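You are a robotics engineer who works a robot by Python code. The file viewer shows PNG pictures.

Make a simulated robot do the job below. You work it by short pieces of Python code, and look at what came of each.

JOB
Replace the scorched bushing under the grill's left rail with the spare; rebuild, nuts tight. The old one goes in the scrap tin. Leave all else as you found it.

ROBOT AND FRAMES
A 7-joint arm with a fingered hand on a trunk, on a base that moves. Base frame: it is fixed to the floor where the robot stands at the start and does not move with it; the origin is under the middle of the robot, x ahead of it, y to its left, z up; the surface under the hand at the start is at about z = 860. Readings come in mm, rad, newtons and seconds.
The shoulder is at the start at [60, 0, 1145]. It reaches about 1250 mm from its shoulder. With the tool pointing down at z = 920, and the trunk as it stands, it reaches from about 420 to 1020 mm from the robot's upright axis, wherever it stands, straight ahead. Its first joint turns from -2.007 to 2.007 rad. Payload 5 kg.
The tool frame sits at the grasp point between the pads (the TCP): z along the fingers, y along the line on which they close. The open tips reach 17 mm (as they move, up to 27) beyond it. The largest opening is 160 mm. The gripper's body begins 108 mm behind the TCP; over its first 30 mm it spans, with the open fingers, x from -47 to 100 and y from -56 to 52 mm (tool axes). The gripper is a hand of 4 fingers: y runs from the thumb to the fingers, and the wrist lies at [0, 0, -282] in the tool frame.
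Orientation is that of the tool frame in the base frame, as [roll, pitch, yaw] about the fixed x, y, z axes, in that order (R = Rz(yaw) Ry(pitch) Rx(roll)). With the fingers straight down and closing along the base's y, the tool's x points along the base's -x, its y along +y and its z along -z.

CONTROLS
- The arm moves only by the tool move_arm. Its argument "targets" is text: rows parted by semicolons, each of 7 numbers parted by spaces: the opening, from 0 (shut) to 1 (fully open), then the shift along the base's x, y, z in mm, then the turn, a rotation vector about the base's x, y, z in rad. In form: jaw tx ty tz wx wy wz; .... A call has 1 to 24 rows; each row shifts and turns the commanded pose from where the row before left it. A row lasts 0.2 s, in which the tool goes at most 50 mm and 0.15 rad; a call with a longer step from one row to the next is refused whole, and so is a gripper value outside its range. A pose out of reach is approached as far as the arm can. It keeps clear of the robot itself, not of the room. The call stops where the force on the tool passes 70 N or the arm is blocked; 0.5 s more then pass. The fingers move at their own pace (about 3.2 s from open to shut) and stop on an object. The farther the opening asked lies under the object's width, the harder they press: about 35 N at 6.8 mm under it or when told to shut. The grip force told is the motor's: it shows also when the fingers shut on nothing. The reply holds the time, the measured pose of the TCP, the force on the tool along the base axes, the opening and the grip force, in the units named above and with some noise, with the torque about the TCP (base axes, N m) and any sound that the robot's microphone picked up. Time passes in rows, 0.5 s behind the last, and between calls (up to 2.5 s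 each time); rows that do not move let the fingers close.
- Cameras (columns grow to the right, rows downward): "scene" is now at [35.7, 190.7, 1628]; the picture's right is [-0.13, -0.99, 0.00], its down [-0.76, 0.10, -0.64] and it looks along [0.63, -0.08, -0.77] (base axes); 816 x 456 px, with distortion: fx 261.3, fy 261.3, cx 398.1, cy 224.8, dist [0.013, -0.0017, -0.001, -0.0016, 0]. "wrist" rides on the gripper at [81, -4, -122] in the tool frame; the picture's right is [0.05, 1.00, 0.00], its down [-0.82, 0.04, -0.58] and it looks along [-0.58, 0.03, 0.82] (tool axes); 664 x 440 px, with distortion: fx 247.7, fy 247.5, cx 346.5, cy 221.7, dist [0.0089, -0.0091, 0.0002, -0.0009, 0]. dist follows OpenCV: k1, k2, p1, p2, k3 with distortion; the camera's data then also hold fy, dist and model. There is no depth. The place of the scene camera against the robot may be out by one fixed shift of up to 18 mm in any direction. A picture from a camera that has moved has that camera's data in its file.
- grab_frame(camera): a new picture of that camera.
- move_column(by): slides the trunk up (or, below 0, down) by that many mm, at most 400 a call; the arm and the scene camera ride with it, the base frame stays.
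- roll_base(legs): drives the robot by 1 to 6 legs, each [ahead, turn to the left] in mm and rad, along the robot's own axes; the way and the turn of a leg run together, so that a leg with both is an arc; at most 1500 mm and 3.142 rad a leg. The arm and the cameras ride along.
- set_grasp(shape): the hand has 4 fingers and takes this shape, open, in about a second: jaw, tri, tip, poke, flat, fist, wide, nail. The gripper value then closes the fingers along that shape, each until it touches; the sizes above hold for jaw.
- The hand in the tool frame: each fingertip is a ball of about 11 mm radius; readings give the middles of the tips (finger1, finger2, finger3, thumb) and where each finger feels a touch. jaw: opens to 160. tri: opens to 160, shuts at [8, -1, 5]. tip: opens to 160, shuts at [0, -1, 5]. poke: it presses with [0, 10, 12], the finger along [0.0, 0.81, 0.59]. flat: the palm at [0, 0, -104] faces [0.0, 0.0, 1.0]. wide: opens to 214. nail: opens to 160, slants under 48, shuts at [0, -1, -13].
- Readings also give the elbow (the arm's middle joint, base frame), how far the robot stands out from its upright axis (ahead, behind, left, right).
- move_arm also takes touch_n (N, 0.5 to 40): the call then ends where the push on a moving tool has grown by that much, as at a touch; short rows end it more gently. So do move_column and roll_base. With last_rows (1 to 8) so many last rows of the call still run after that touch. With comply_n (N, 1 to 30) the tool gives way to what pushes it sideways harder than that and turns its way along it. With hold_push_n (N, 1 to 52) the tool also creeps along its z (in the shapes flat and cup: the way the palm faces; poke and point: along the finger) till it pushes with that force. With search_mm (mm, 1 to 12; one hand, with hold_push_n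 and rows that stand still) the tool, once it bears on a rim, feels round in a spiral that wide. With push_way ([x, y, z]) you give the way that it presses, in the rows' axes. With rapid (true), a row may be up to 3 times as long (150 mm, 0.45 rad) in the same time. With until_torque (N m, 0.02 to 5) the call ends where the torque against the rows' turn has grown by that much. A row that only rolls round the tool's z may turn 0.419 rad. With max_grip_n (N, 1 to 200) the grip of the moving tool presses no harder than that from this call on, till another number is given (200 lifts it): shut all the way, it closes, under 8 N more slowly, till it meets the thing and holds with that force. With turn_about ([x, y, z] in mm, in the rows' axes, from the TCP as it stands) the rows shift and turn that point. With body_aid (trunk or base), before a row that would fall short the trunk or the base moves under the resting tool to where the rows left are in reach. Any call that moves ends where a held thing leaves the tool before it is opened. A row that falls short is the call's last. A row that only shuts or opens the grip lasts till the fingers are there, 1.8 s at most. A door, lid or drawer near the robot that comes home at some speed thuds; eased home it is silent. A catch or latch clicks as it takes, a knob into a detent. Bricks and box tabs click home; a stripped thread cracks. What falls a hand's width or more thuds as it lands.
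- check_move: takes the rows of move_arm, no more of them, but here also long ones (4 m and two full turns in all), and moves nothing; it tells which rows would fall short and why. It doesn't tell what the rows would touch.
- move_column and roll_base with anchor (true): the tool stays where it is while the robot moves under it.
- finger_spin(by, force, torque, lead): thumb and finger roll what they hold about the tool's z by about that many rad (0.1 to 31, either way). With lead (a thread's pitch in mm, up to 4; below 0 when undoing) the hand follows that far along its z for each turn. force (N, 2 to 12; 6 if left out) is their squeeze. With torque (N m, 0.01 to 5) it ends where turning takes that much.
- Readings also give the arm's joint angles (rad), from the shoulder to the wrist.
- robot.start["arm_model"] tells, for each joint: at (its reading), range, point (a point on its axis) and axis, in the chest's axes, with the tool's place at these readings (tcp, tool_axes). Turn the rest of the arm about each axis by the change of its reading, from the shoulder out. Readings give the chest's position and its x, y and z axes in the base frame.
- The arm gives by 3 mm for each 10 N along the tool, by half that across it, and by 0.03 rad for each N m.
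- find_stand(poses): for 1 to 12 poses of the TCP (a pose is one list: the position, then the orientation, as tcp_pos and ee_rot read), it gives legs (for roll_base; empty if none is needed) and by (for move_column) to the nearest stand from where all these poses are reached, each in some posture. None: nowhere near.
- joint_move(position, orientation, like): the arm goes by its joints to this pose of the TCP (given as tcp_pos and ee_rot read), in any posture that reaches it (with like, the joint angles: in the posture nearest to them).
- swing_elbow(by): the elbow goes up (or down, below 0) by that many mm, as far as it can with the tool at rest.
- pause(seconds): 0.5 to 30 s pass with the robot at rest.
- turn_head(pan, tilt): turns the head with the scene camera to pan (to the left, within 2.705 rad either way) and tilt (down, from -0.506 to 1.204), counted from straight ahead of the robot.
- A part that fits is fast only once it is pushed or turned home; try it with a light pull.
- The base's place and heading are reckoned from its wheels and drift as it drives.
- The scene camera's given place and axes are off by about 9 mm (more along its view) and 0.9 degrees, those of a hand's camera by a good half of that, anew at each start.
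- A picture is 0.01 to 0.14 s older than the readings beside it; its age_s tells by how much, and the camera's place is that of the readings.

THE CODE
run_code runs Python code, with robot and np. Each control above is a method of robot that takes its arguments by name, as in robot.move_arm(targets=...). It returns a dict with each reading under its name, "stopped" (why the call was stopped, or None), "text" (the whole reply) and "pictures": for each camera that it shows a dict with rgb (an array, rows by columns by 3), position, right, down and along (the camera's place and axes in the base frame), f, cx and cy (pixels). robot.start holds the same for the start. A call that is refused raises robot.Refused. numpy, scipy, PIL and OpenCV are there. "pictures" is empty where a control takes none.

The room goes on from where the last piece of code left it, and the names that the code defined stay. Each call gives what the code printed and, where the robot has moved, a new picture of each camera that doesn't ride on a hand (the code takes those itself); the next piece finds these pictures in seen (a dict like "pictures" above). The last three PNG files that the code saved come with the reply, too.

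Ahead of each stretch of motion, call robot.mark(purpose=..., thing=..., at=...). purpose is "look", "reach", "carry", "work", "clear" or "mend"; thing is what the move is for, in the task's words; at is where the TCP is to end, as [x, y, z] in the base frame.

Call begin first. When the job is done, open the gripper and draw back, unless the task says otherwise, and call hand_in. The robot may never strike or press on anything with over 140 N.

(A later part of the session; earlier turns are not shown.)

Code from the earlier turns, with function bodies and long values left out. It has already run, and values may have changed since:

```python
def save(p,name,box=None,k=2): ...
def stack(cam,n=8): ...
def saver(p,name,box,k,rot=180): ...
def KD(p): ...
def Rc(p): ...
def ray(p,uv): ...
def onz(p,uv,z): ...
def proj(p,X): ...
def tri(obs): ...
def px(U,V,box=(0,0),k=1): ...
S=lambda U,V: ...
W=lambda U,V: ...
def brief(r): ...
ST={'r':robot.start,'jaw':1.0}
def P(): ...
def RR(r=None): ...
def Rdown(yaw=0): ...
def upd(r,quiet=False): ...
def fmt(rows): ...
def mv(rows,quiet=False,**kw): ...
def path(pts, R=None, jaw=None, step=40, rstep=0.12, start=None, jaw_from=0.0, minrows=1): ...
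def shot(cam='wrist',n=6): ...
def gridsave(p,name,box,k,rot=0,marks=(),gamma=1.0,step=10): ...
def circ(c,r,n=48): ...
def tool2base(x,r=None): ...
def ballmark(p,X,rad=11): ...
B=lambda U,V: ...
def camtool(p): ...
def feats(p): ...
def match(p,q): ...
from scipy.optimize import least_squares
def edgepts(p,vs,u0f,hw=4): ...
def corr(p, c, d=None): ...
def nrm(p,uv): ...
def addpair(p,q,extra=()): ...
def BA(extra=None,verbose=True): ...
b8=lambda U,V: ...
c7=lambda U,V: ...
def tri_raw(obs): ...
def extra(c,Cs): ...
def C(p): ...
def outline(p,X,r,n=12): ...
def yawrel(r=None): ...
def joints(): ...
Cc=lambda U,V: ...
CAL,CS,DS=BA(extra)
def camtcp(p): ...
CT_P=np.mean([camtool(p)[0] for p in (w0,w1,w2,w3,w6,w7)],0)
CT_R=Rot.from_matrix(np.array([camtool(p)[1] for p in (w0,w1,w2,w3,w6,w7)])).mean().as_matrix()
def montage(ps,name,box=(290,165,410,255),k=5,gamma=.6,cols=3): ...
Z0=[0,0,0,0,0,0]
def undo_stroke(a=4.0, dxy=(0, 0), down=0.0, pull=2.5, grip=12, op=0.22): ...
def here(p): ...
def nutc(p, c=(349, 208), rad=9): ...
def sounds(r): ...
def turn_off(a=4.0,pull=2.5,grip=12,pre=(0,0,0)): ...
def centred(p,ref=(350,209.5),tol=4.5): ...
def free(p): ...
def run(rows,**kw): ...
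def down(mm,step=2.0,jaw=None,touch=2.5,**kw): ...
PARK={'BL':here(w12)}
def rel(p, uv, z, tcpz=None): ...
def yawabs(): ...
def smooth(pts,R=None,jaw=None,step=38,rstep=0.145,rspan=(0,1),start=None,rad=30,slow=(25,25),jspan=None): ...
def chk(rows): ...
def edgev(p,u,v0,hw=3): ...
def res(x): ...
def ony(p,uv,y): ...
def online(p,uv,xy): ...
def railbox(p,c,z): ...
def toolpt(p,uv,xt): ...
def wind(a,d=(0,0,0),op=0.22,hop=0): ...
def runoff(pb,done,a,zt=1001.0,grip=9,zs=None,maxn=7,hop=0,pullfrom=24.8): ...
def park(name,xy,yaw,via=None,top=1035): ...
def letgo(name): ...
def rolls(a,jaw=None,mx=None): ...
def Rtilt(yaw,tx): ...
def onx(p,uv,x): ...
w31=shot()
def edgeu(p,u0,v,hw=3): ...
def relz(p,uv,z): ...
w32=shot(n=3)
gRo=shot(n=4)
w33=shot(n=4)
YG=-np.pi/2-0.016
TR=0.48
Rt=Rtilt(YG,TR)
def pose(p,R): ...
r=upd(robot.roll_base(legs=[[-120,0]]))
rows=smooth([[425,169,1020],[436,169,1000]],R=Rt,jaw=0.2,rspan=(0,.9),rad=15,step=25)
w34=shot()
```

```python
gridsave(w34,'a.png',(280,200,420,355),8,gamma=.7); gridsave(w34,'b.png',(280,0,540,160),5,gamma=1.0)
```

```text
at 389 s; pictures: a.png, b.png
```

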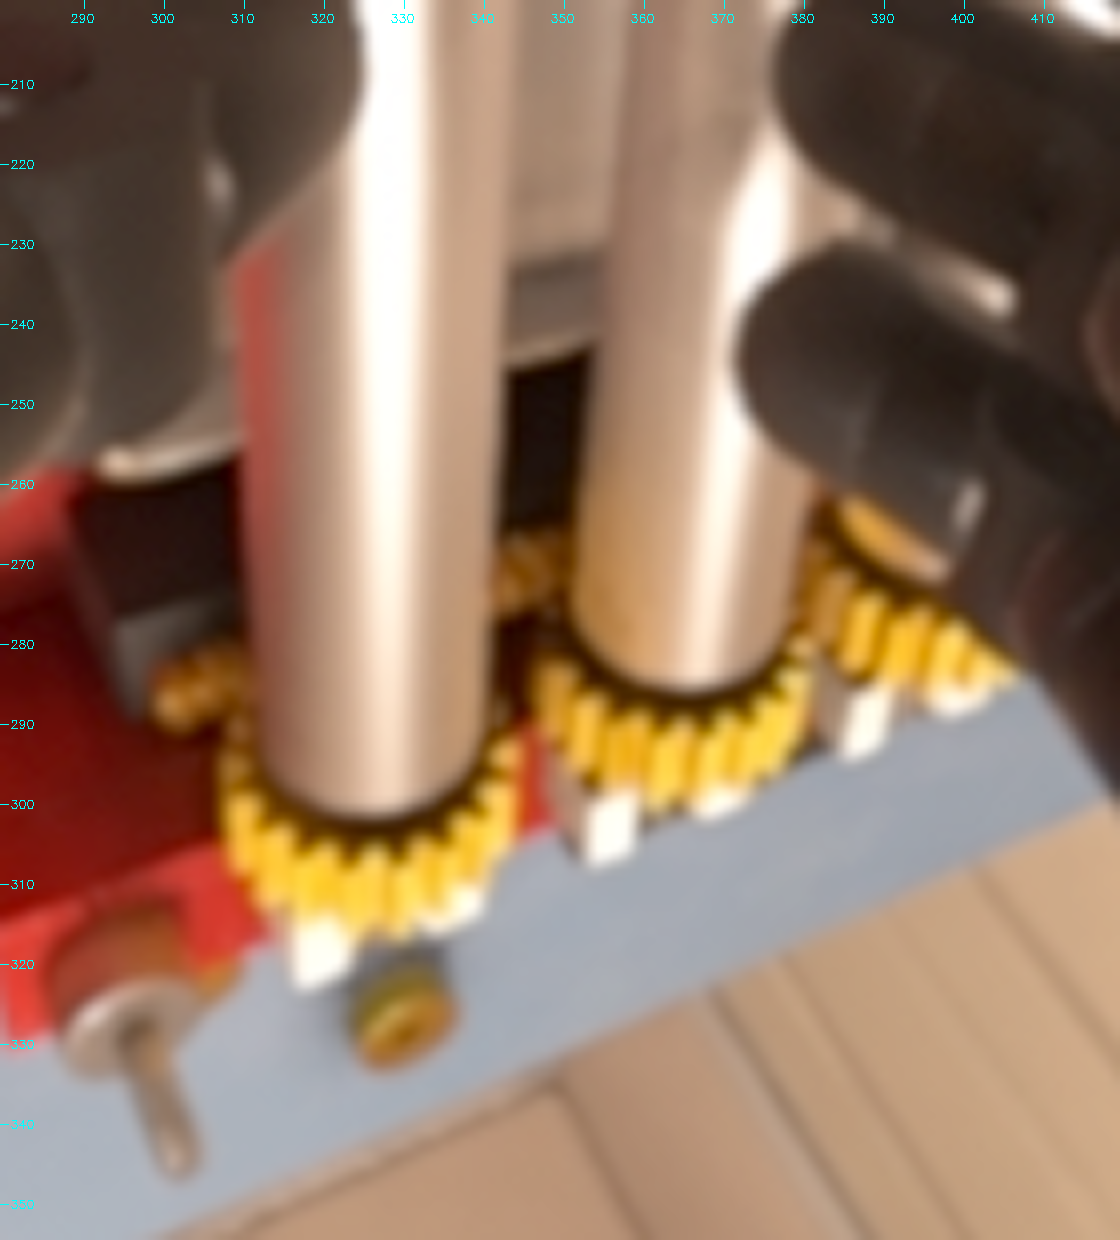

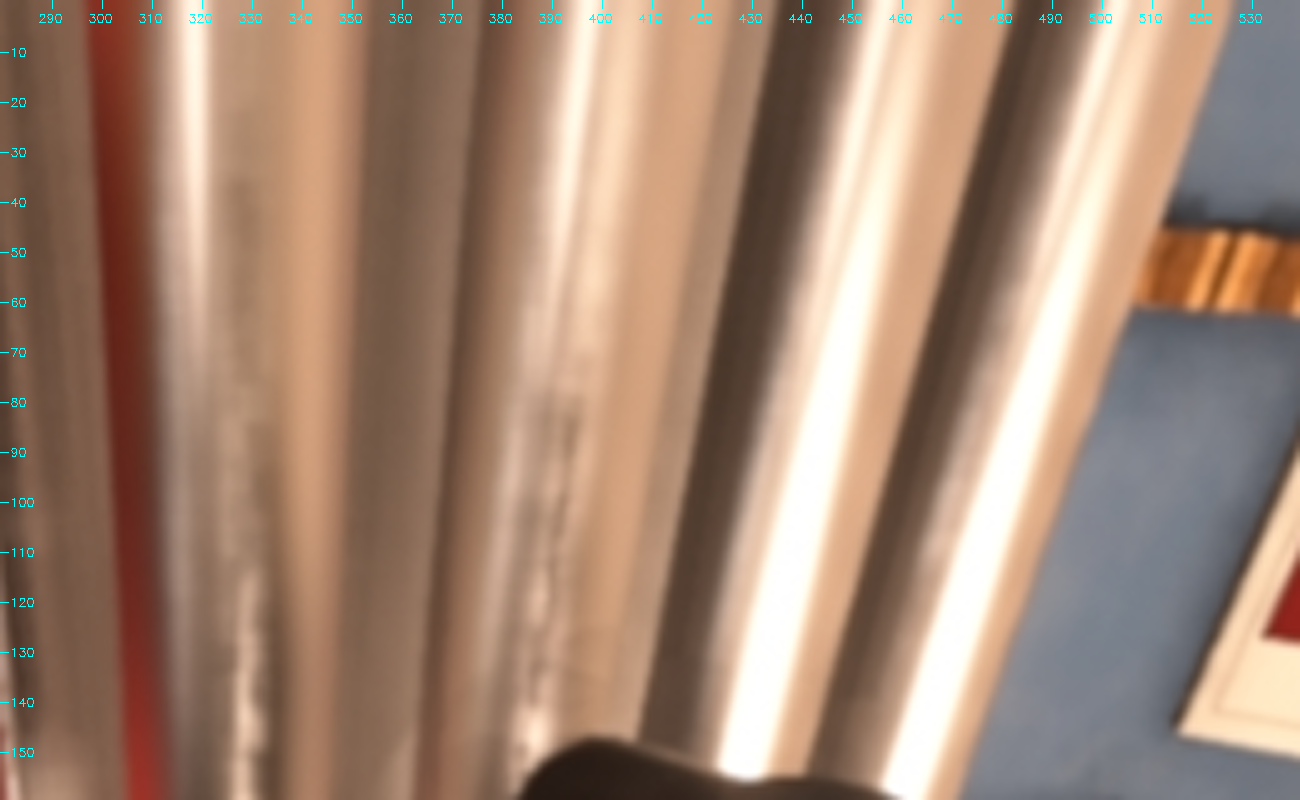

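```python
def camt(p): return np.array(p['position'])-(Rc(p).T@CT_R.T)@CT_P
def fitroll(p,obs,x0=(0,-35,-0.016),r=13.55,pitch=41.4):
    q=corr(p,CAL); t=camt(p)
    def res(x):
        out=[]
        for i,s,uv in obs:
            o,d=ray(q,uv); a=np.array([-np.sin(x[2]),np.cos(x[2]),0]); c=t+[x[0]+i*pitch,0,x[1]]; n=np.cross(a,d); n/=np.linalg.norm(n)
            if n[0]<0: n=-n
            out.append((o-c)@n-s*r)
        return np.array(out)
    sol=least_squares(res,x0); print('axis rel TCP',sol.x.round(3),'res',sol.fun.round(1)); return sol.x
E=lambda u,v:edgeu(w34,u,v,2)
obs=[(0,-1,E(309.8,265)),(0,1,E(342.3,255)),(1,-1,E(352.8,255)),(0,-1,E(298.5,30)),(0,1,E(351,30)),(1,-1,E(374,30)),(2,-1,E(428.5,30)),(3,1,E(517,30)),(3,1,E(485,120)),(2,-1,E(411.5,120)),(0,-1,E(303.5,120))]
fx=fitroll(w34,obs); print(here(w34)+[fx[0],0,fx[1]])
print('FR stud',here(w34)+rel(w34,(296.5,328.5),968.5), 'gear inner face top', here(w34)+rel(w34,(326,302),978.5))
ft=np.array(ST['r']['fingertips']); print(RR().apply(ft).round(1))
```

```text
axis rel TCP [-1.4100e+00 -3.2226e+01 -1.4000e-02] res [-0.6 -0.3  0.9 -0.4 -1.2  1.2  1.1 -0.7 -1.2  1.2 -0.2]
[435.0395122  167.65       966.02394966]
FR stud [400.12538635  22.40221784 968.5       ] gear inner face top [427.85741793  60.29072098 978.5       ]
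[[ 26.3  29.8   6.6]
 [ 26.2  -0.5   6.2]
 [ 25.7 -30.2   6.6]
 [-23.4   0.1 -17.2]]
at 389 s; pictures: none, as the robot has not moved
```

```python
robot.mark(purpose='reach',thing='front roller',at=[429.5,168,971.5])
r=mv([[0.2,-7.0,1,-8,0,0,0],[0.2,0,0,-8,0,0,0]]+[[0.2,0,0,-2,0,0,0]]*8,touch_n=4)
w35=shot(n=3); print(here(w35),[tool2base(t).round(1) for t in ST['r'].get('touch',[]) if t]); gridsave(w35,'a.png',(280,130,430,340),6,gamma=.8)
```

```text
stopped=None | time=391.6 | tcp_pos=[431.3, 167.9, 967.0] | ee_rot=[2.658, 0.0, 1.556] | contact_force=[0.0, 0.4, 0.5] | moment=[0.01, -0.03, 0.04] | finger_gap=30.9 | finger_force=0.1
    fingertips: [[30.2, 26.0, 6.2], [0.0, 26.1, 6.0], [-29.8, 26.2, 6.3], [-0.2, -28.7, 4.4]] ; touch: [[30.0, 28.0, 9.6], [0.0, 25.3, 9.1], [-29.7, 25.2, 9.6], -] ; joints allow a turn about the tool's z of: [0.873, -5.061]
[430.55 168.85 967.25] [array([461. , 197.5, 971.5]), array([457.9, 167.5, 970.7]), array([457.6, 137.8, 970.2])]
at 392 s; pictures: scene, a.png
```

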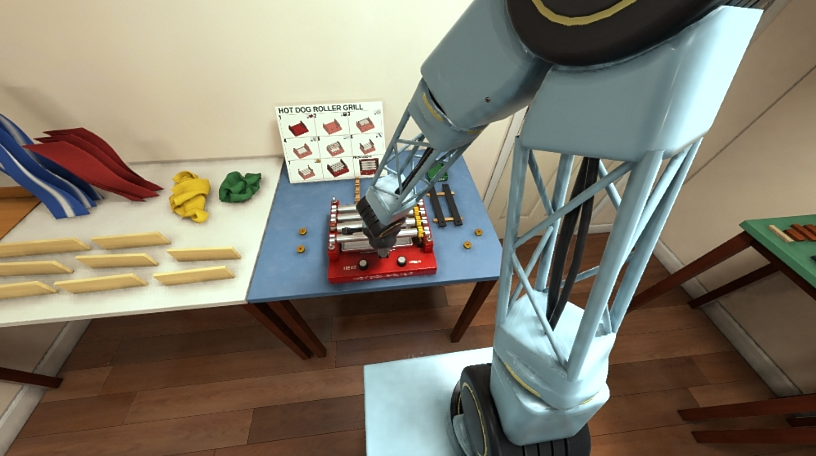

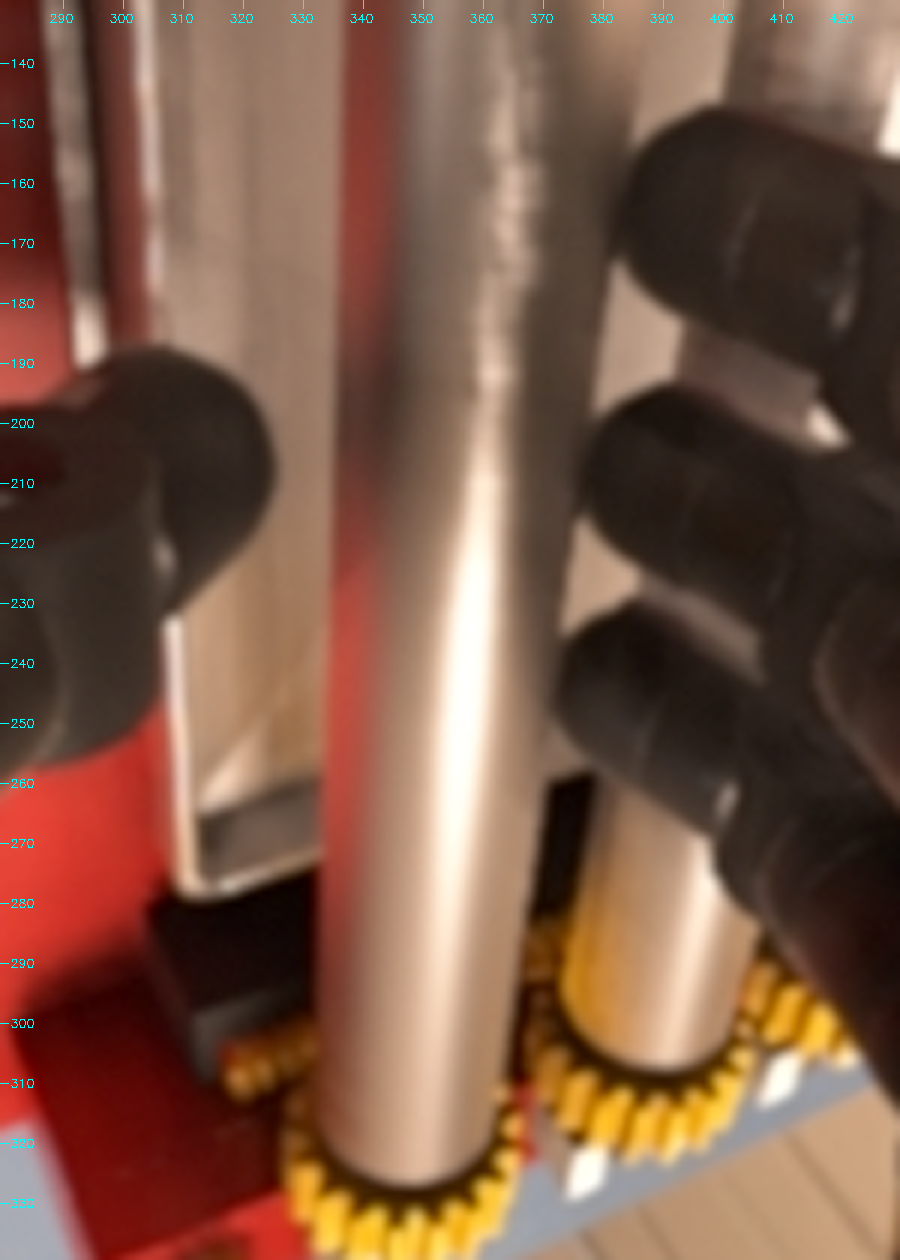

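```python
robot.mark(purpose='carry',thing='front roller',at=[434,168.5,985])
r=mv([[0.165,2.8,0,1.9,0,0,0],[0,*Z0],[0,*Z0],[0,*Z0]],max_grip_n=20)
g1=shot(n=4); print(here(g1))
r=mv([[0,0,0,2,0,0,0]]*4+[[0,0,0,4,0,0,0]]*2,touch_n=8)
w36=shot(n=4); print(here(w36))
montage([w35,g1,w36],'a.png',box=(305,140,415,360),k=4,gamma=.8)
```

```text
stopped=None | time=392.8 | tcp_pos=[432.4, 168.3, 969.1] | ee_rot=[2.658, 0.0, 1.556] | contact_force=[0.8, -0.3, 0.1] | moment=[0.01, 0.0, 0.03] | finger_gap=26.8 | finger_force=20.0
    mean force: [-0.41, -0.44, -0.18] ; fingertips: [[30.4, 21.8, 6.1], [0.2, 22.0, 6.3], [-30.2, 22.8, 5.3], [-0.8, -23.2, 2.5]] ; touch: [[30.7, 13.4, 6.0], [0.6, 14.4, 6.3], [-29.8, 13.9, 6.1], [0.1, -13.4, 3.1]] ; joints allow a turn about the tool's z of: [0.873, -4.887]
[431.75 169.05 969.5 ]
stopped=None | time=394.4 | tcp_pos=[433.4, 168.6, 985.3] | ee_rot=[2.658, 0.0, 1.556] | contact_force=[-0.3, -0.3, -1.3] | moment=[0.03, 0.02, -0.05] | finger_gap=26.8 | finger_force=20.4
    fingertips: [[30.4, 21.8, 6.1], [0.2, 22.0, 6.3], [-30.0, 21.7, 4.9], [-0.8, -23.2, 2.5]] ; touch: [[29.7, 13.7, 6.8], [0.4, 14.5, 5.8], [-29.9, 13.6, 5.6], [0.2, -13.4, 5.0]] ; joints allow a turn about the tool's z of: [1.047, -4.887]
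[432.8  169.   985.35]
at 394 s; pictures: scene, a.png
```

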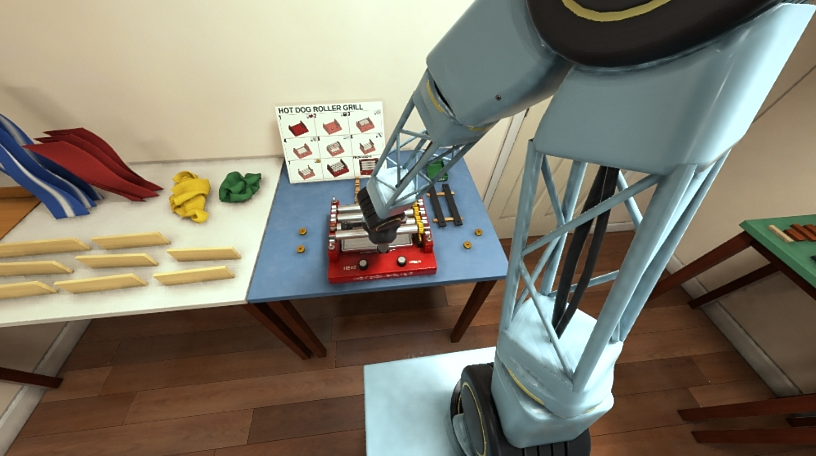

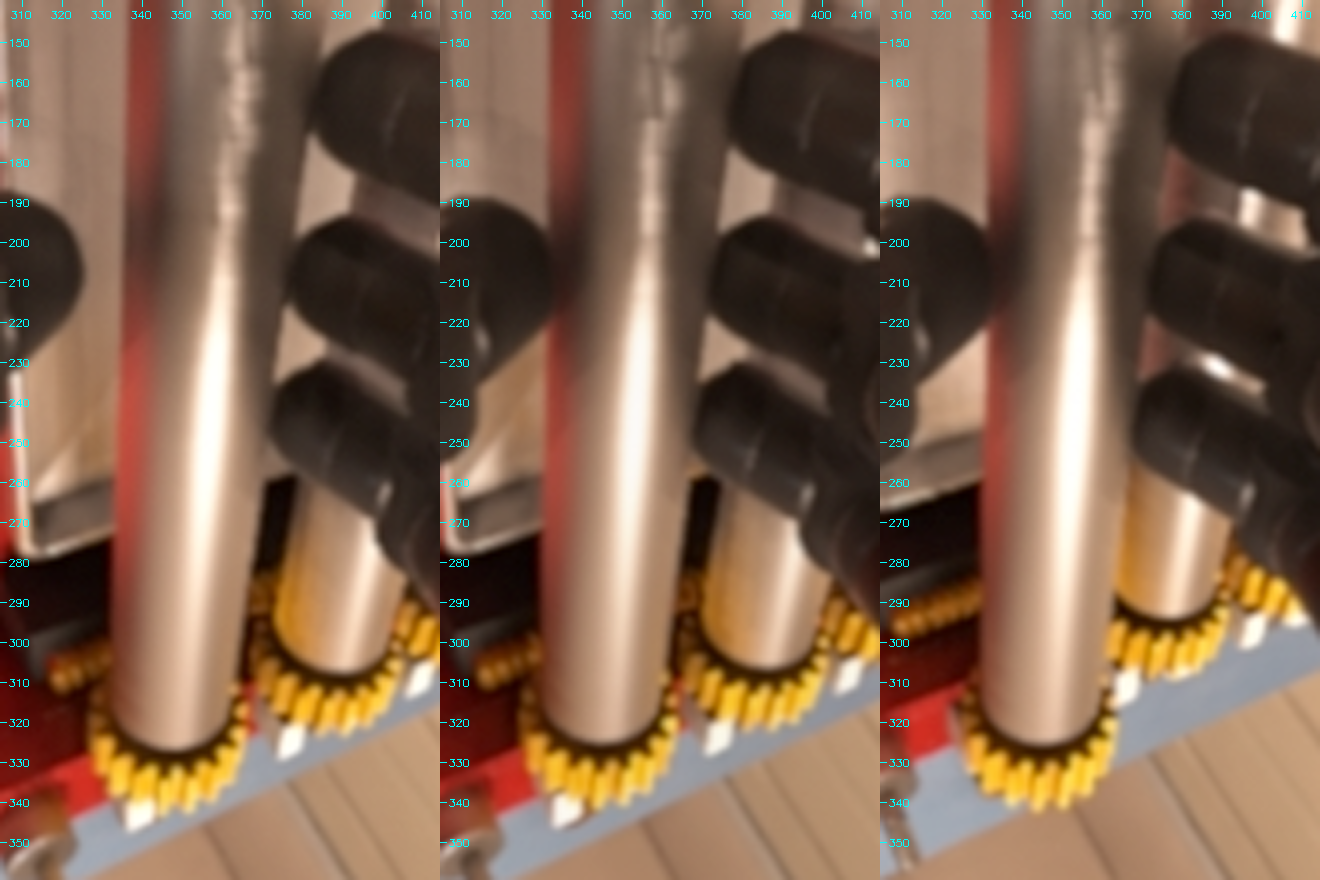

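```python
G1=dict(tcp=here(g1),pic=g1)
robot.mark(purpose='carry',thing='front roller',at=[710,168,887])
rows=smooth([[433,168.6,1040],[710,168,1040],[710,168,915]],R=Rdown(YG),rspan=(0.12,.7),rad=55,step=36)
if chk(rows): run(rows)
joints(); w37=shot(); print(here(w37)); save(w37,'w.png')
```

```text
14 rows: every row is in reach
stopped=None | time=397.8 | tcp_pos=[708.5, 167.4, 915.6] | ee_rot=[-3.141, -0.003, 1.556] | contact_force=[0.1, 1.1, -1.9] | moment=[-0.03, -0.04, -0.02] | finger_gap=25.5 | finger_force=19.9
    fingertips: [[30.4, 21.8, 6.1], [0.2, 22.0, 6.3], [-28.8, 22.2, 5.6], [-0.8, -23.2, 2.5]] ; touch: [[29.8, 14.1, 6.4], [0.2, 14.3, 6.0], [-29.6, 13.3, 6.8], [0.1, -12.3, 4.0]] ; joints allow a turn about the tool's z of: [3.316, -3.84]
   joints [0.194, 0.939, 0.668, 1.417, -0.632, 1.004, 0.641] elbow [365.1, -53.2, 1415.4] yaw -1.586
[708.   168.05 915.6 ]
at 398 s; pictures: scene, w.png
```

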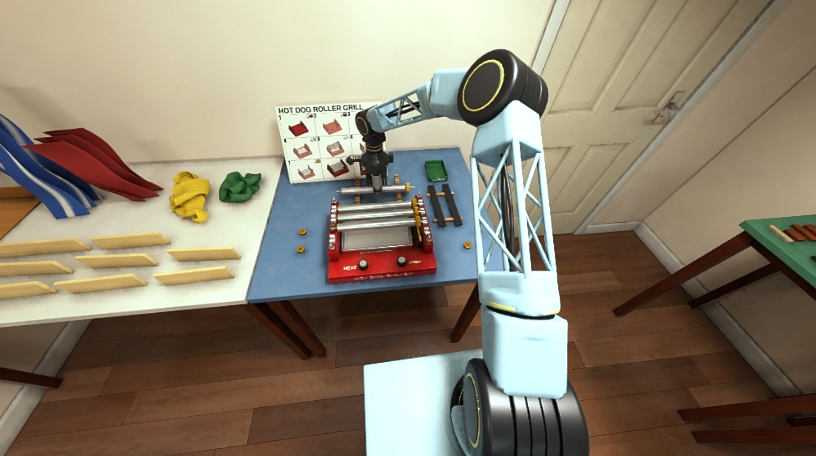

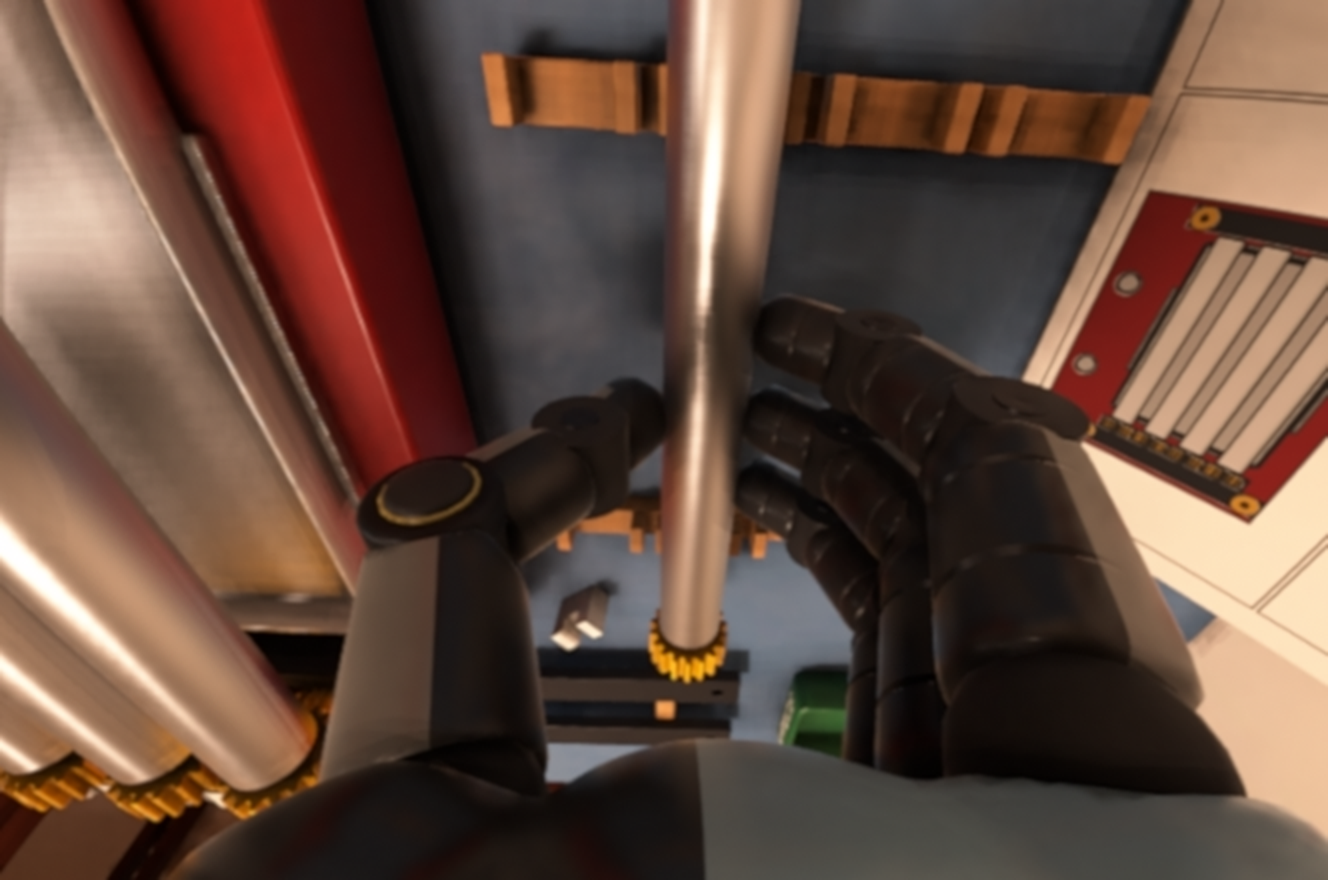

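```python
h=here(w37)
L1,L2,L5=[rel(w37,uv,884) for uv in[(247.7,44.8),(313,48.5),(419.5,54.7)]]; R1,R2,R5=[rel(w37,uv,884) for uv in[(281.7,270),(318,270.5),(379.5,274)]]
print('slot rel',((L2+L5)/2).round(1),((R2+R5)/2).round(1),'Lpost1',(h+L1).round(1),'Rpost1',(h+R1).round(1))
E=lambda u,v:edgeu(w37,u,v,2)
ro=fitroll(w37,[(0,-1,E(333.5,100)),(0,1,E(388,100)),(0,-1,E(330.5,290)),(0,1,E(363,290))],x0=(0,-5,-.016),r=14)
sl=((L2+L5)/2+(R2+R5)/2)/2; dx=sl[0]-ro[0]; print(dx)
robot.mark(purpose='carry',thing='front roller',at=[h[0]+dx,168,887])
r=mv([[0,dx,0,-8,0,0,0],[0,0,0,-8,0,0,0]]+[[0,0,0,-2,0,0,0]]*10,touch_n=4); w38=shot(n=3); print(here(w38)); save(w38,'w.png')
```

```text
slot rel [  6.   81.9 -31.6] [  2.8 -85.8 -31.6] Lpost1 [651.6 250.9 884. ] Rpost1 [649.2  82.8 884. ]
axis rel TCP [  1.673 -14.399  -0.017] res [-0.2  0.2  0.2 -0.2]
2.73099086910527
stopped=stopped in row 9: the force on the tool changed by as much as was asked; the commanded pose now lies on the row's line, as far along as the tool got | time=400.3 | tcp_pos=[711.8, 169.0, 891.3] | ee_rot=[-3.141, -0.001, 1.556] | contact_force=[-0.6, 0.6, -0.9] | moment=[-0.05, -0.03, 0.03] | finger_gap=25.5 | finger_force=20.1
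    fingertips: [[30.4, 21.8, 6.1], [0.2, 22.0, 6.3], [-28.8, 22.2, 5.6], [-0.8, -23.2, 2.5]] ; touch: [[30.0, 13.9, 5.3], [-0.3, 13.7, 5.8], [-30.2, 13.9, 6.2], [-0.1, -13.9, 4.1]] ; joints allow a turn about the tool's z of: [3.316, -3.84]
[711.35 169.15 891.05]
at 400 s; pictures: scene, w.png
```

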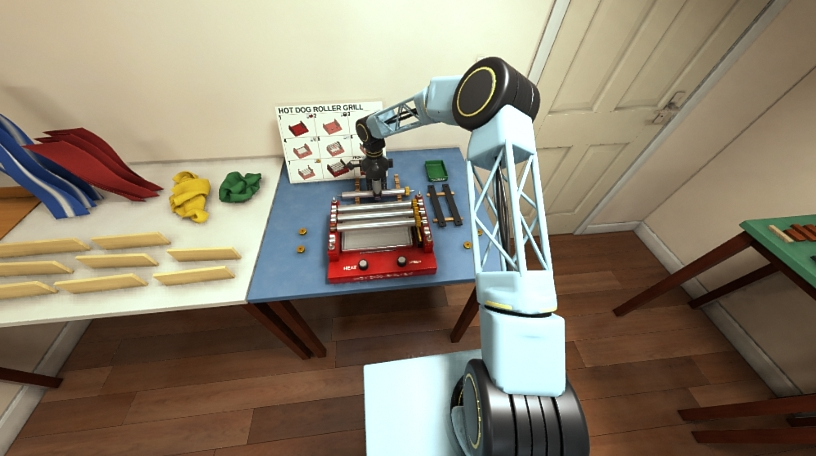

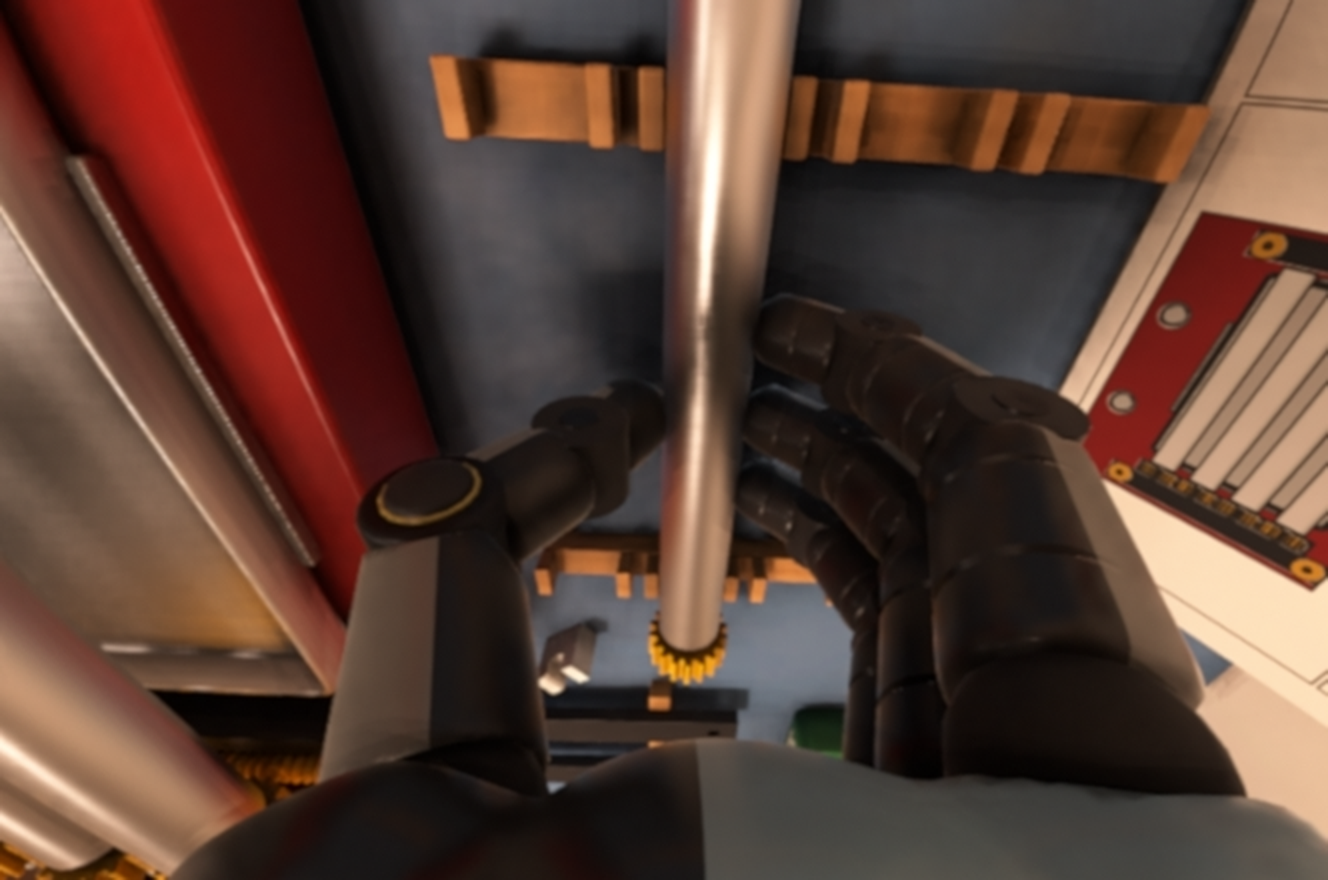

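```python
PARK['roller1']=here(w38); RACKPIC=w38
robot.mark(purpose='clear',thing='front roller',at=[711,169,925])
mv([[0.22,0,0,-0.5,0,0,0],[0.22,*Z0],[0.22,0,0,10,0,0,0],[0.22,0,0,22,0,0,0]],quiet=True)
w39=shot(n=3); print(here(w39))
robot.mark(purpose='reach',thing='second roller',at=[472.4,168.4,995])
rows=smooth([[711,169,1035],[472.4,168.4,1035],[472.4,168.4,995]],R=Rt,jaw=0.2,rspan=(0.3,.88),rad=50)
if chk(rows): run(rows)
joints(); w40=shot(); print(here(w40)); save(w40,'w.png'); save(w39,'a.png')
```

```text
[710.55 169.15 922.45]
12 rows: every row is in reach
stopped=None | time=405.2 | tcp_pos=[475.4, 167.4, 992.7] | ee_rot=[2.666, 0.0, 1.551] | contact_force=[-0.2, -0.4, -0.3] | moment=[0.0, -0.02, -0.02] | finger_gap=32.3 | finger_force=0.1
    fingertips: [[29.9, 27.1, 5.9], [0.1, 26.7, 6.2], [-29.8, 26.8, 6.0], [0.1, -28.0, 4.0]] ; joints allow a turn about the tool's z of: [3.84, -4.712]
   joints [-0.04, 0.269, 0.384, 2.36, -1.292, 0.297, 1.632] elbow [110.0, 24.3, 1617.3] yaw -1.591
[474.8  167.35 993.35]
at 405 s; pictures: scene, w.png, a.png
```

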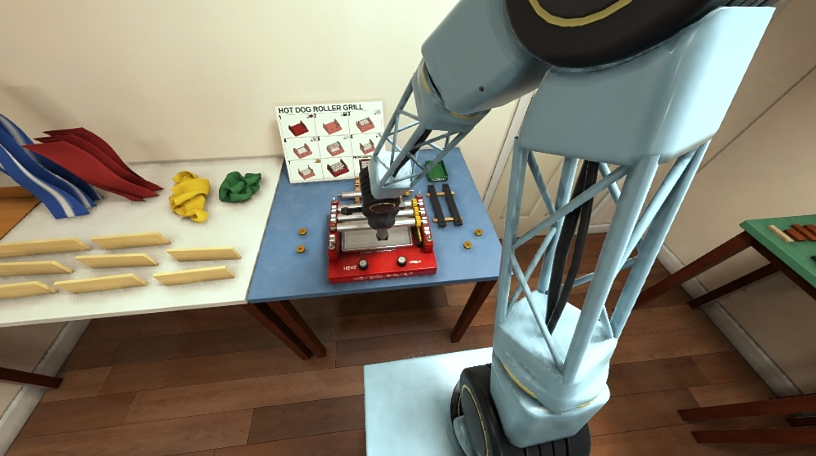

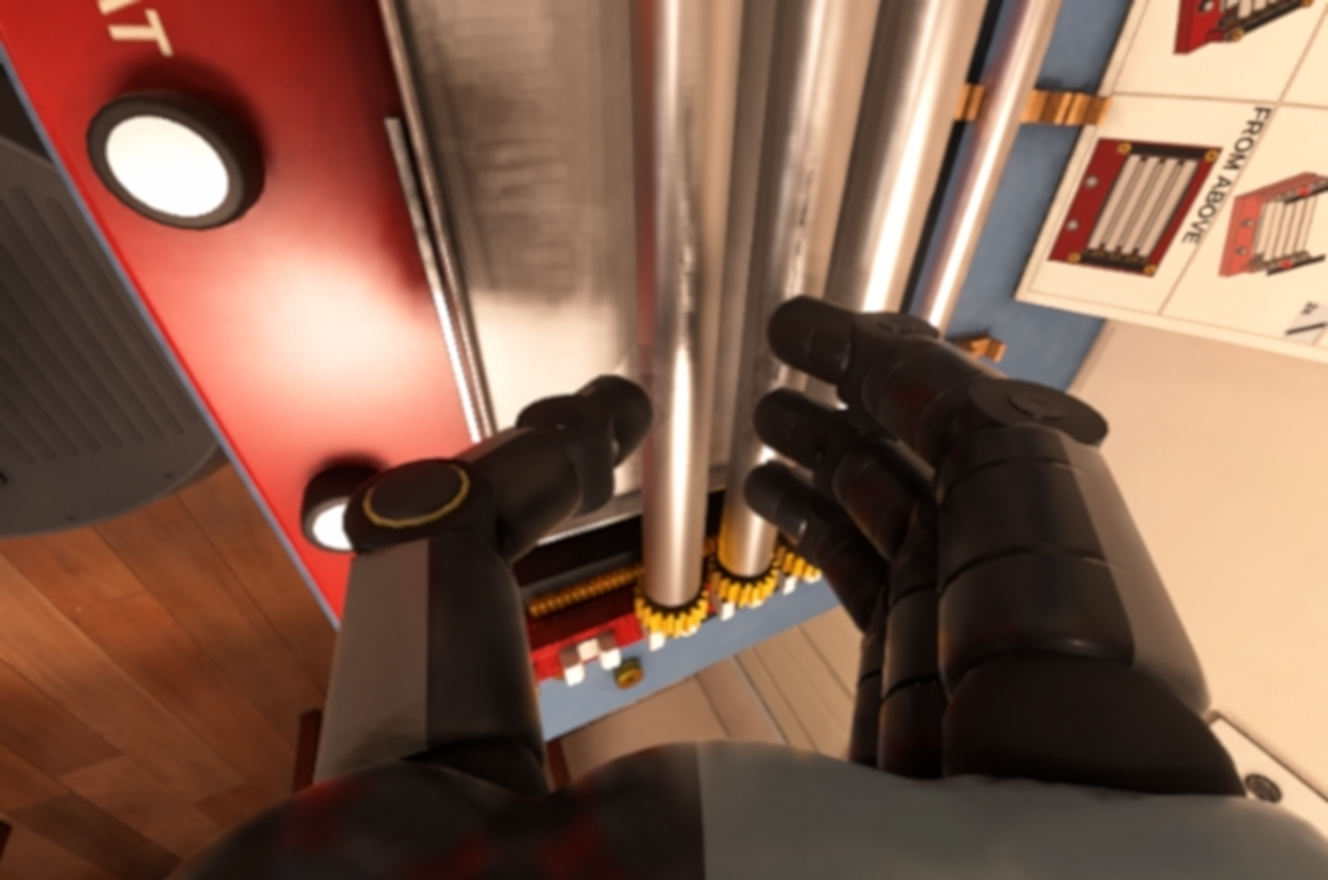

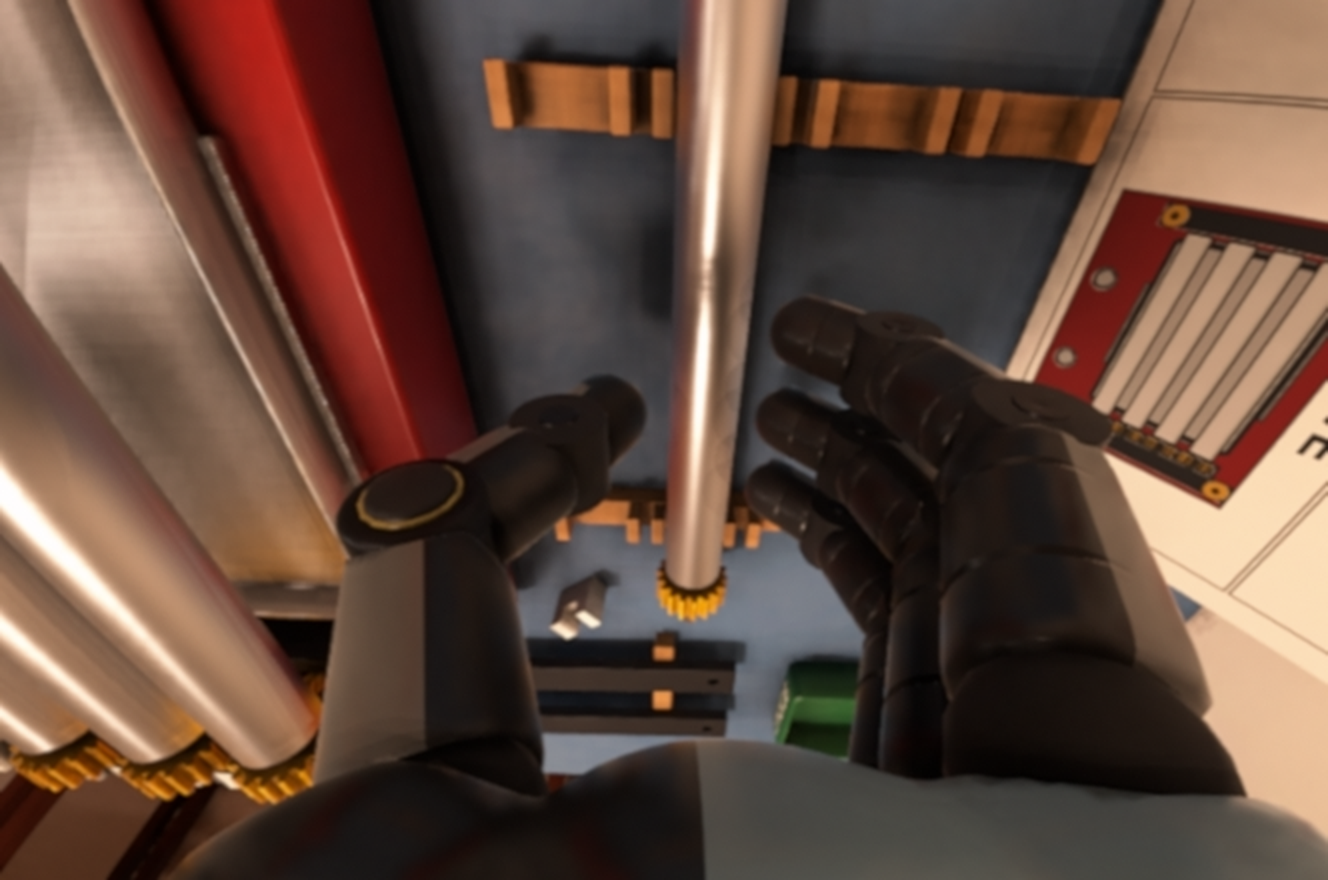

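```python
E=lambda u,v:edgeu(w40,u,v,3)
obs=[(0,-1,E(321,272)),(0,1,E(352.5,255)),(1,-1,E(361,255)),(0,-1,E(315.5,30)),(0,1,E(367,30)),(1,-1,E(385,30)),(2,-1,E(434,30)),(2,1,E(483,20)),(2,-1,E(416.5,120)),(0,-1,E(319,160))]
print([np.round(o[2],1).tolist() for o in obs])
fx2=fitroll(w40,obs); print(here(w40)+[fx2[0],0,fx2[1]])
gridsave(w40,'a.png',(250,240,420,350),7,gamma=.7)
```

```text
[[320.9, 272.0], [352.7, 255.0], [360.9, 255.0], [314.7, 30.0], [368.7, 30.0], [384.6, 30.0], [433.8, 30.0], [483.9, 20.0], [416.1, 120.0], [318.3, 160.0]]
axis rel TCP [ 9.2590e+00 -3.5838e+01 -1.0000e-02] res [-0.9  0.8  0.8 -0.3  0.6  1.5 -1.2  0.4 -1.4 -0.4]
[484.05889252 167.35       957.51248553]
at 405 s; pictures: a.png
```

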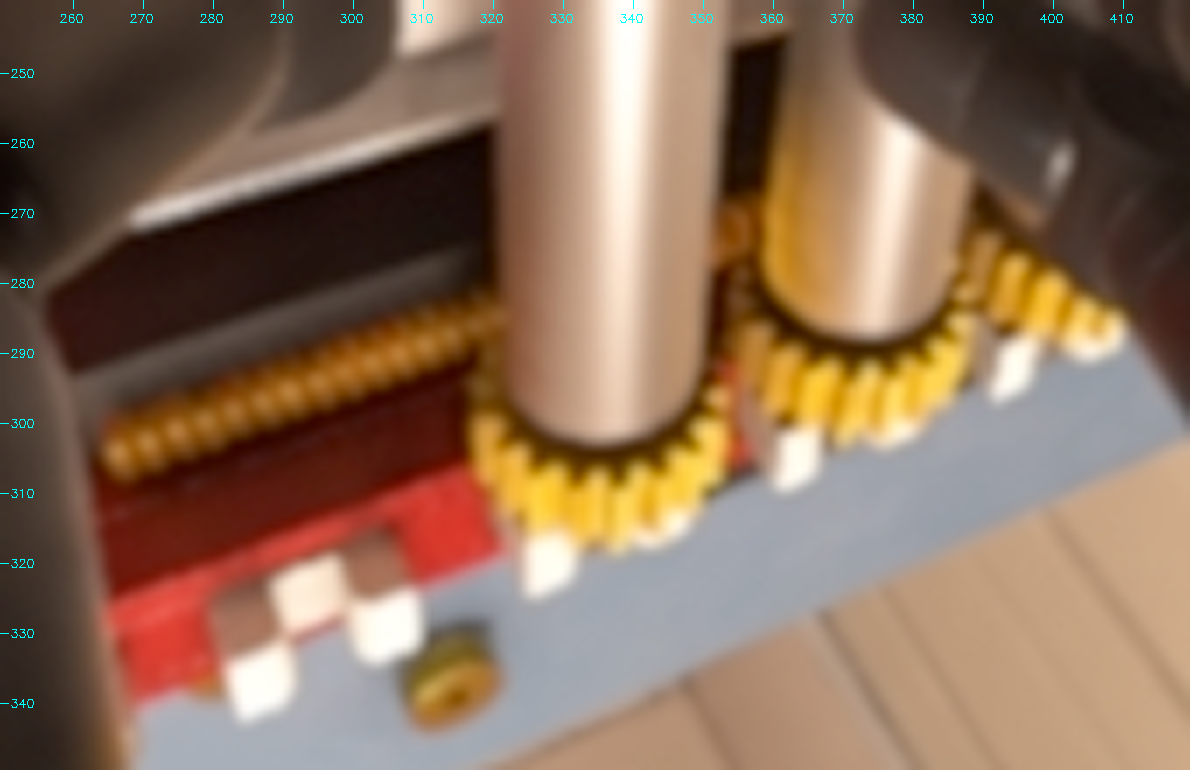

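```python
def fitroll2(p,obs,z=965.3,yaw=None):
    q=corr(p,CAL); t=camt(p); h=here(p); ids=sorted({o[0] for o in obs})
    def res(x):
        out=[]
        for i,s,uv in obs:
            o,d=ray(q,uv); a=np.array([-np.sin(x[1]),np.cos(x[1]),0]); c=t+[x[2+ids.index(i)],0,z-h[2]]; n=np.cross(a,d); n/=np.linalg.norm(n)
            if n[0]<0: n=-n
            out.append((o-c)@n-s*x[0])
        return np.array(out)
    sol=least_squares(res,[13.5,-.016]+[41.4*i for i in ids]); print('r,yaw',sol.x[:2].round(3),'x rel',sol.x[2:].round(1),'abs',(sol.x[2:]+h[0]).round(1),'res',sol.fun.round(1)); return sol.x
obs40=obs
E=lambda u,v:edgeu(w34,u,v,2)
obs34=[(0,-1,E(309.8,265)),(0,1,E(342.3,255)),(1,-1,E(352.8,255)),(0,-1,E(298.5,30)),(0,1,E(351,30)),(1,-1,E(374,30)),(2,-1,E(428.5,30)),(3,1,E(517,30)),(3,1,E(485,120)),(2,-1,E(411.5,120)),(0,-1,E(303.5,120))]
fitroll2(w34,obs34); f40=fitroll2(w40,obs40)
gridsave(w31,'a.png',(230,0,560,120),4,gamma=1)
```

```text
r,yaw [13.434 -0.014] x rel [ -1.7  41.6  83.5 122.3] abs [434.7 478.  519.9 558.8] res [-0.2  0.4 -0.2  0.  -0.4  0.2 -0.   0.2 -0.2  0.   0.2]
r,yaw [ 1.3476e+01 -1.2000e-02] x rel [ 5.6 46.7 83. ] abs [480.4 521.5 557.8] res [-0.1  0.2 -0.2  0.  -0.3  0.2 -0.   0.1 -0.1  0.1]
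at 405 s; pictures: a.png
```

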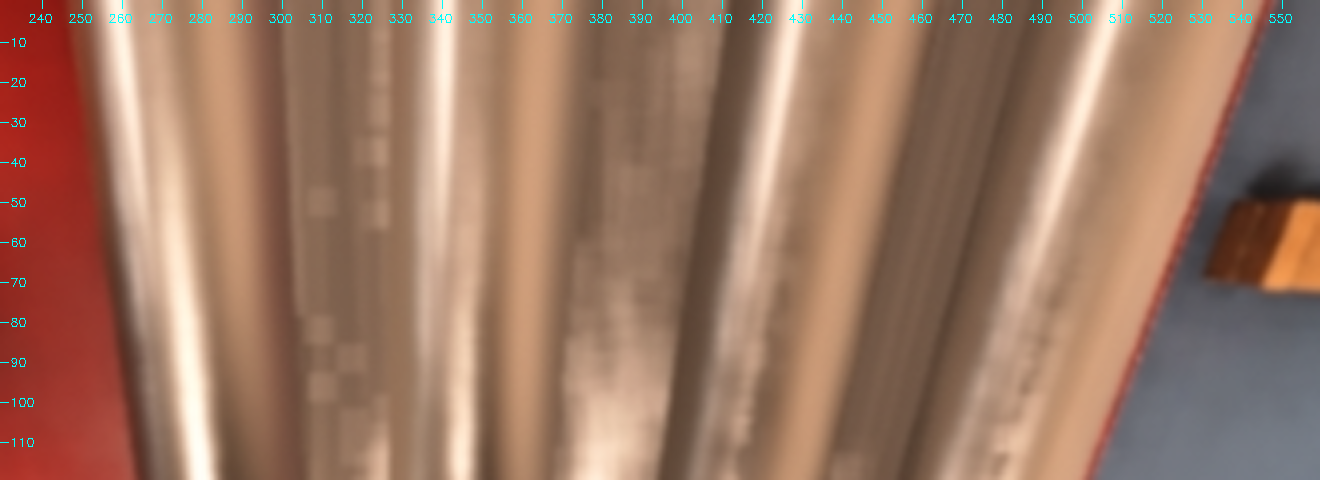

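```python
robot.mark(purpose='reach',thing='second roller',at=[475,168.4,968])
r=mv([[0.2,0.3,1,-8,0,0,0.006],[0.2,0,0,-6,0,0,0]]+[[0.2,0,0,-2,0,0,0]]*6,touch_n=4)
w41=shot(n=3); print(here(w41),[tool2base(t).round(1) for t in ST['r'].get('touch',[]) if t])
montage([w35,w41],'a.png',box=(280,140,430,360),k=4,gamma=.8)
```

```text
stopped=stopped in row 8: the force on the tool changed by as much as was asked; the commanded pose now lies on the row's line, as far along as the tool got | time=407.7 | tcp_pos=[474.6, 169.1, 970.2] | ee_rot=[2.666, 0.0, 1.551] | contact_force=[-0.3, -0.6, 1.0] | moment=[0.04, -0.03, 0.0] | finger_gap=31.1 | finger_force=0.1
    fingertips: [[30.1, 26.0, 6.1], [0.1, 26.7, 6.2], [-30.3, 26.4, 5.7], [0.1, -28.0, 4.0]] ; touch: [[29.7, 28.4, 13.1], [0.3, 33.0, 13.5], -, -] ; joints allow a turn about the tool's z of: [4.014, -4.887]
[473.1 169.1 970.5] [array([506.4, 198.2, 971.6]), array([510.1, 168.7, 973.3])]
at 408 s; pictures: scene, a.png
```

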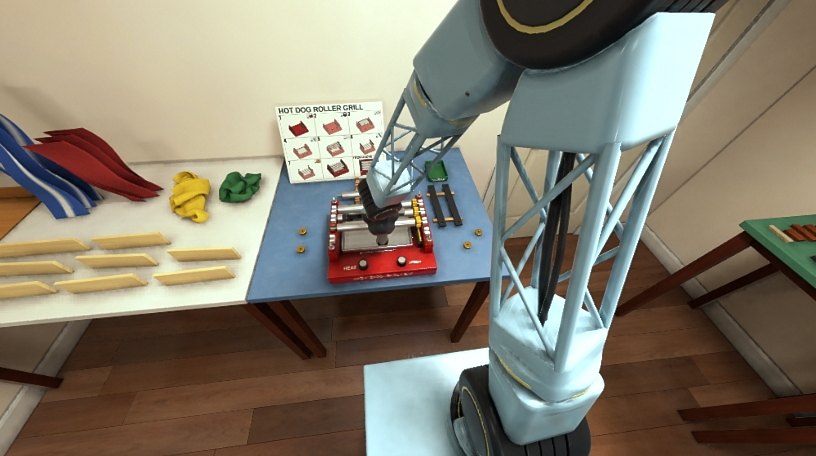

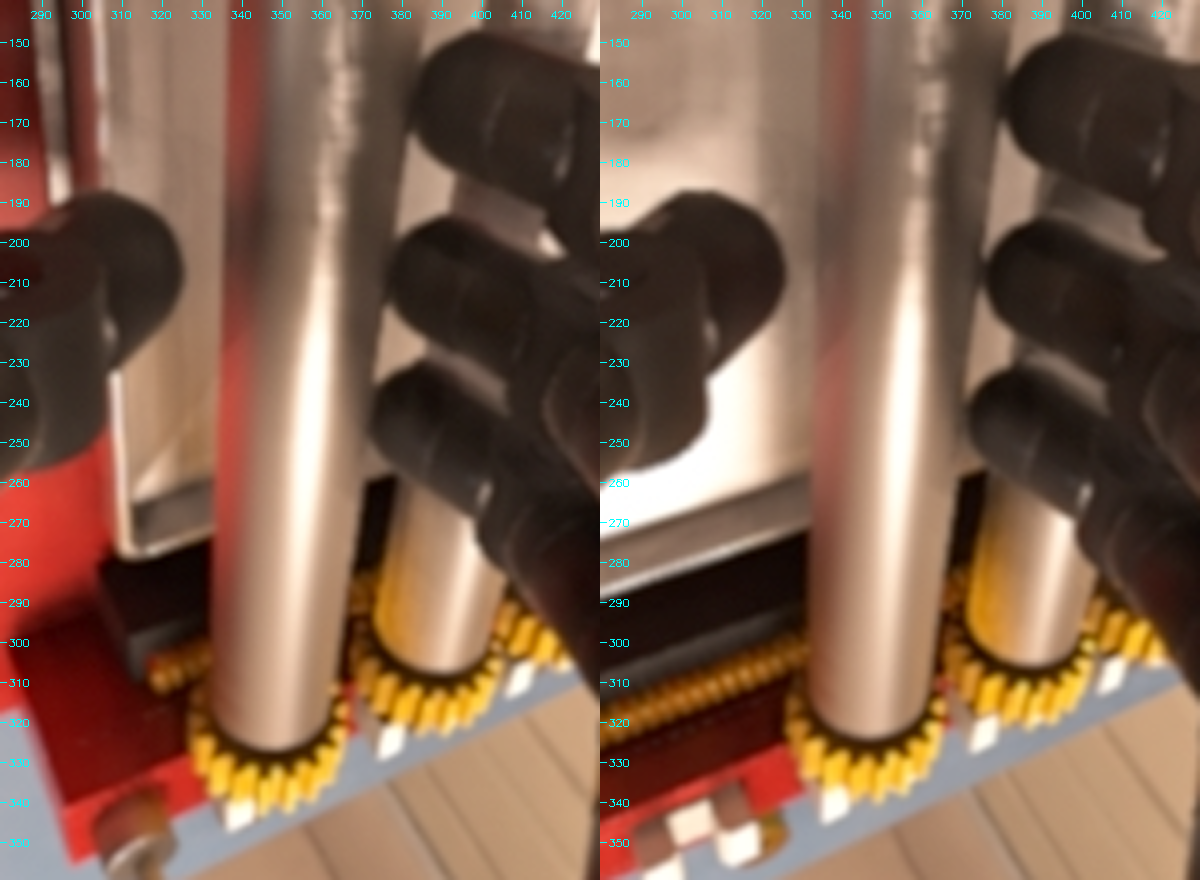

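```python
robot.mark(purpose='carry',thing='second roller',at=[476.5,169,990])
r=mv([[0.15,2.3,0,0.3,0,0,0],[0,*Z0],[0,*Z0],[0,*Z0]],max_grip_n=20)
g2=shot(n=4); print(here(g2))
if r['finger_force']>15:
    r=mv([[0,0,0,2,0,0,0]]*3+[[0,0,0,4,0,0,0]]*3,touch_n=8)
w42=shot(n=4); print(here(w42))
montage([g1,g2,w42],'a.png',box=(260,140,415,385),k=3,gamma=.8)
```

```text
stopped=None | time=409.6 | tcp_pos=[476.3, 169.1, 970.6] | ee_rot=[2.666, 0.0, 1.551] | contact_force=[0.4, 0.0, 0.8] | moment=[-0.02, 0.04, 0.0] | finger_gap=23.8 | finger_force=20.1
    mean force: [-0.09, 0.33, -0.26] ; fingertips: [[29.5, 21.7, 6.4], [-0.4, 21.6, 6.3], [-29.8, 21.6, 5.6], [-0.3, -23.9, 3.4]] ; touch: [[30.5, 13.4, 5.5], [0.2, 14.3, 5.0], [-30.0, 13.9, 4.8], [0.3, -12.7, 5.5]] ; joints allow a turn about the tool's z of: [3.84, -4.887]
[475.65 168.75 970.6 ]
stopped=None | time=411.3 | tcp_pos=[478.1, 168.0, 987.2] | ee_rot=[2.669, 0.0, 1.552] | contact_force=[0.0, 0.8, -2.4] | moment=[-0.01, 0.04, 0.02] | finger_gap=23.7 | finger_force=20.0
    fingertips: [[29.5, 21.7, 6.4], [-0.4, 21.6, 6.3], [-29.8, 21.6, 5.6], [-0.3, -23.9, 3.4]] ; touch: [[29.9, 14.2, 4.6], [-0.2, 13.9, 4.7], [-30.2, 14.4, 5.0], [0.9, -13.1, 5.5]] ; joints allow a turn about the tool's z of: [3.84, -4.712]
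[477.35 168.2  987.35]
at 411 s; pictures: scene, a.png
```

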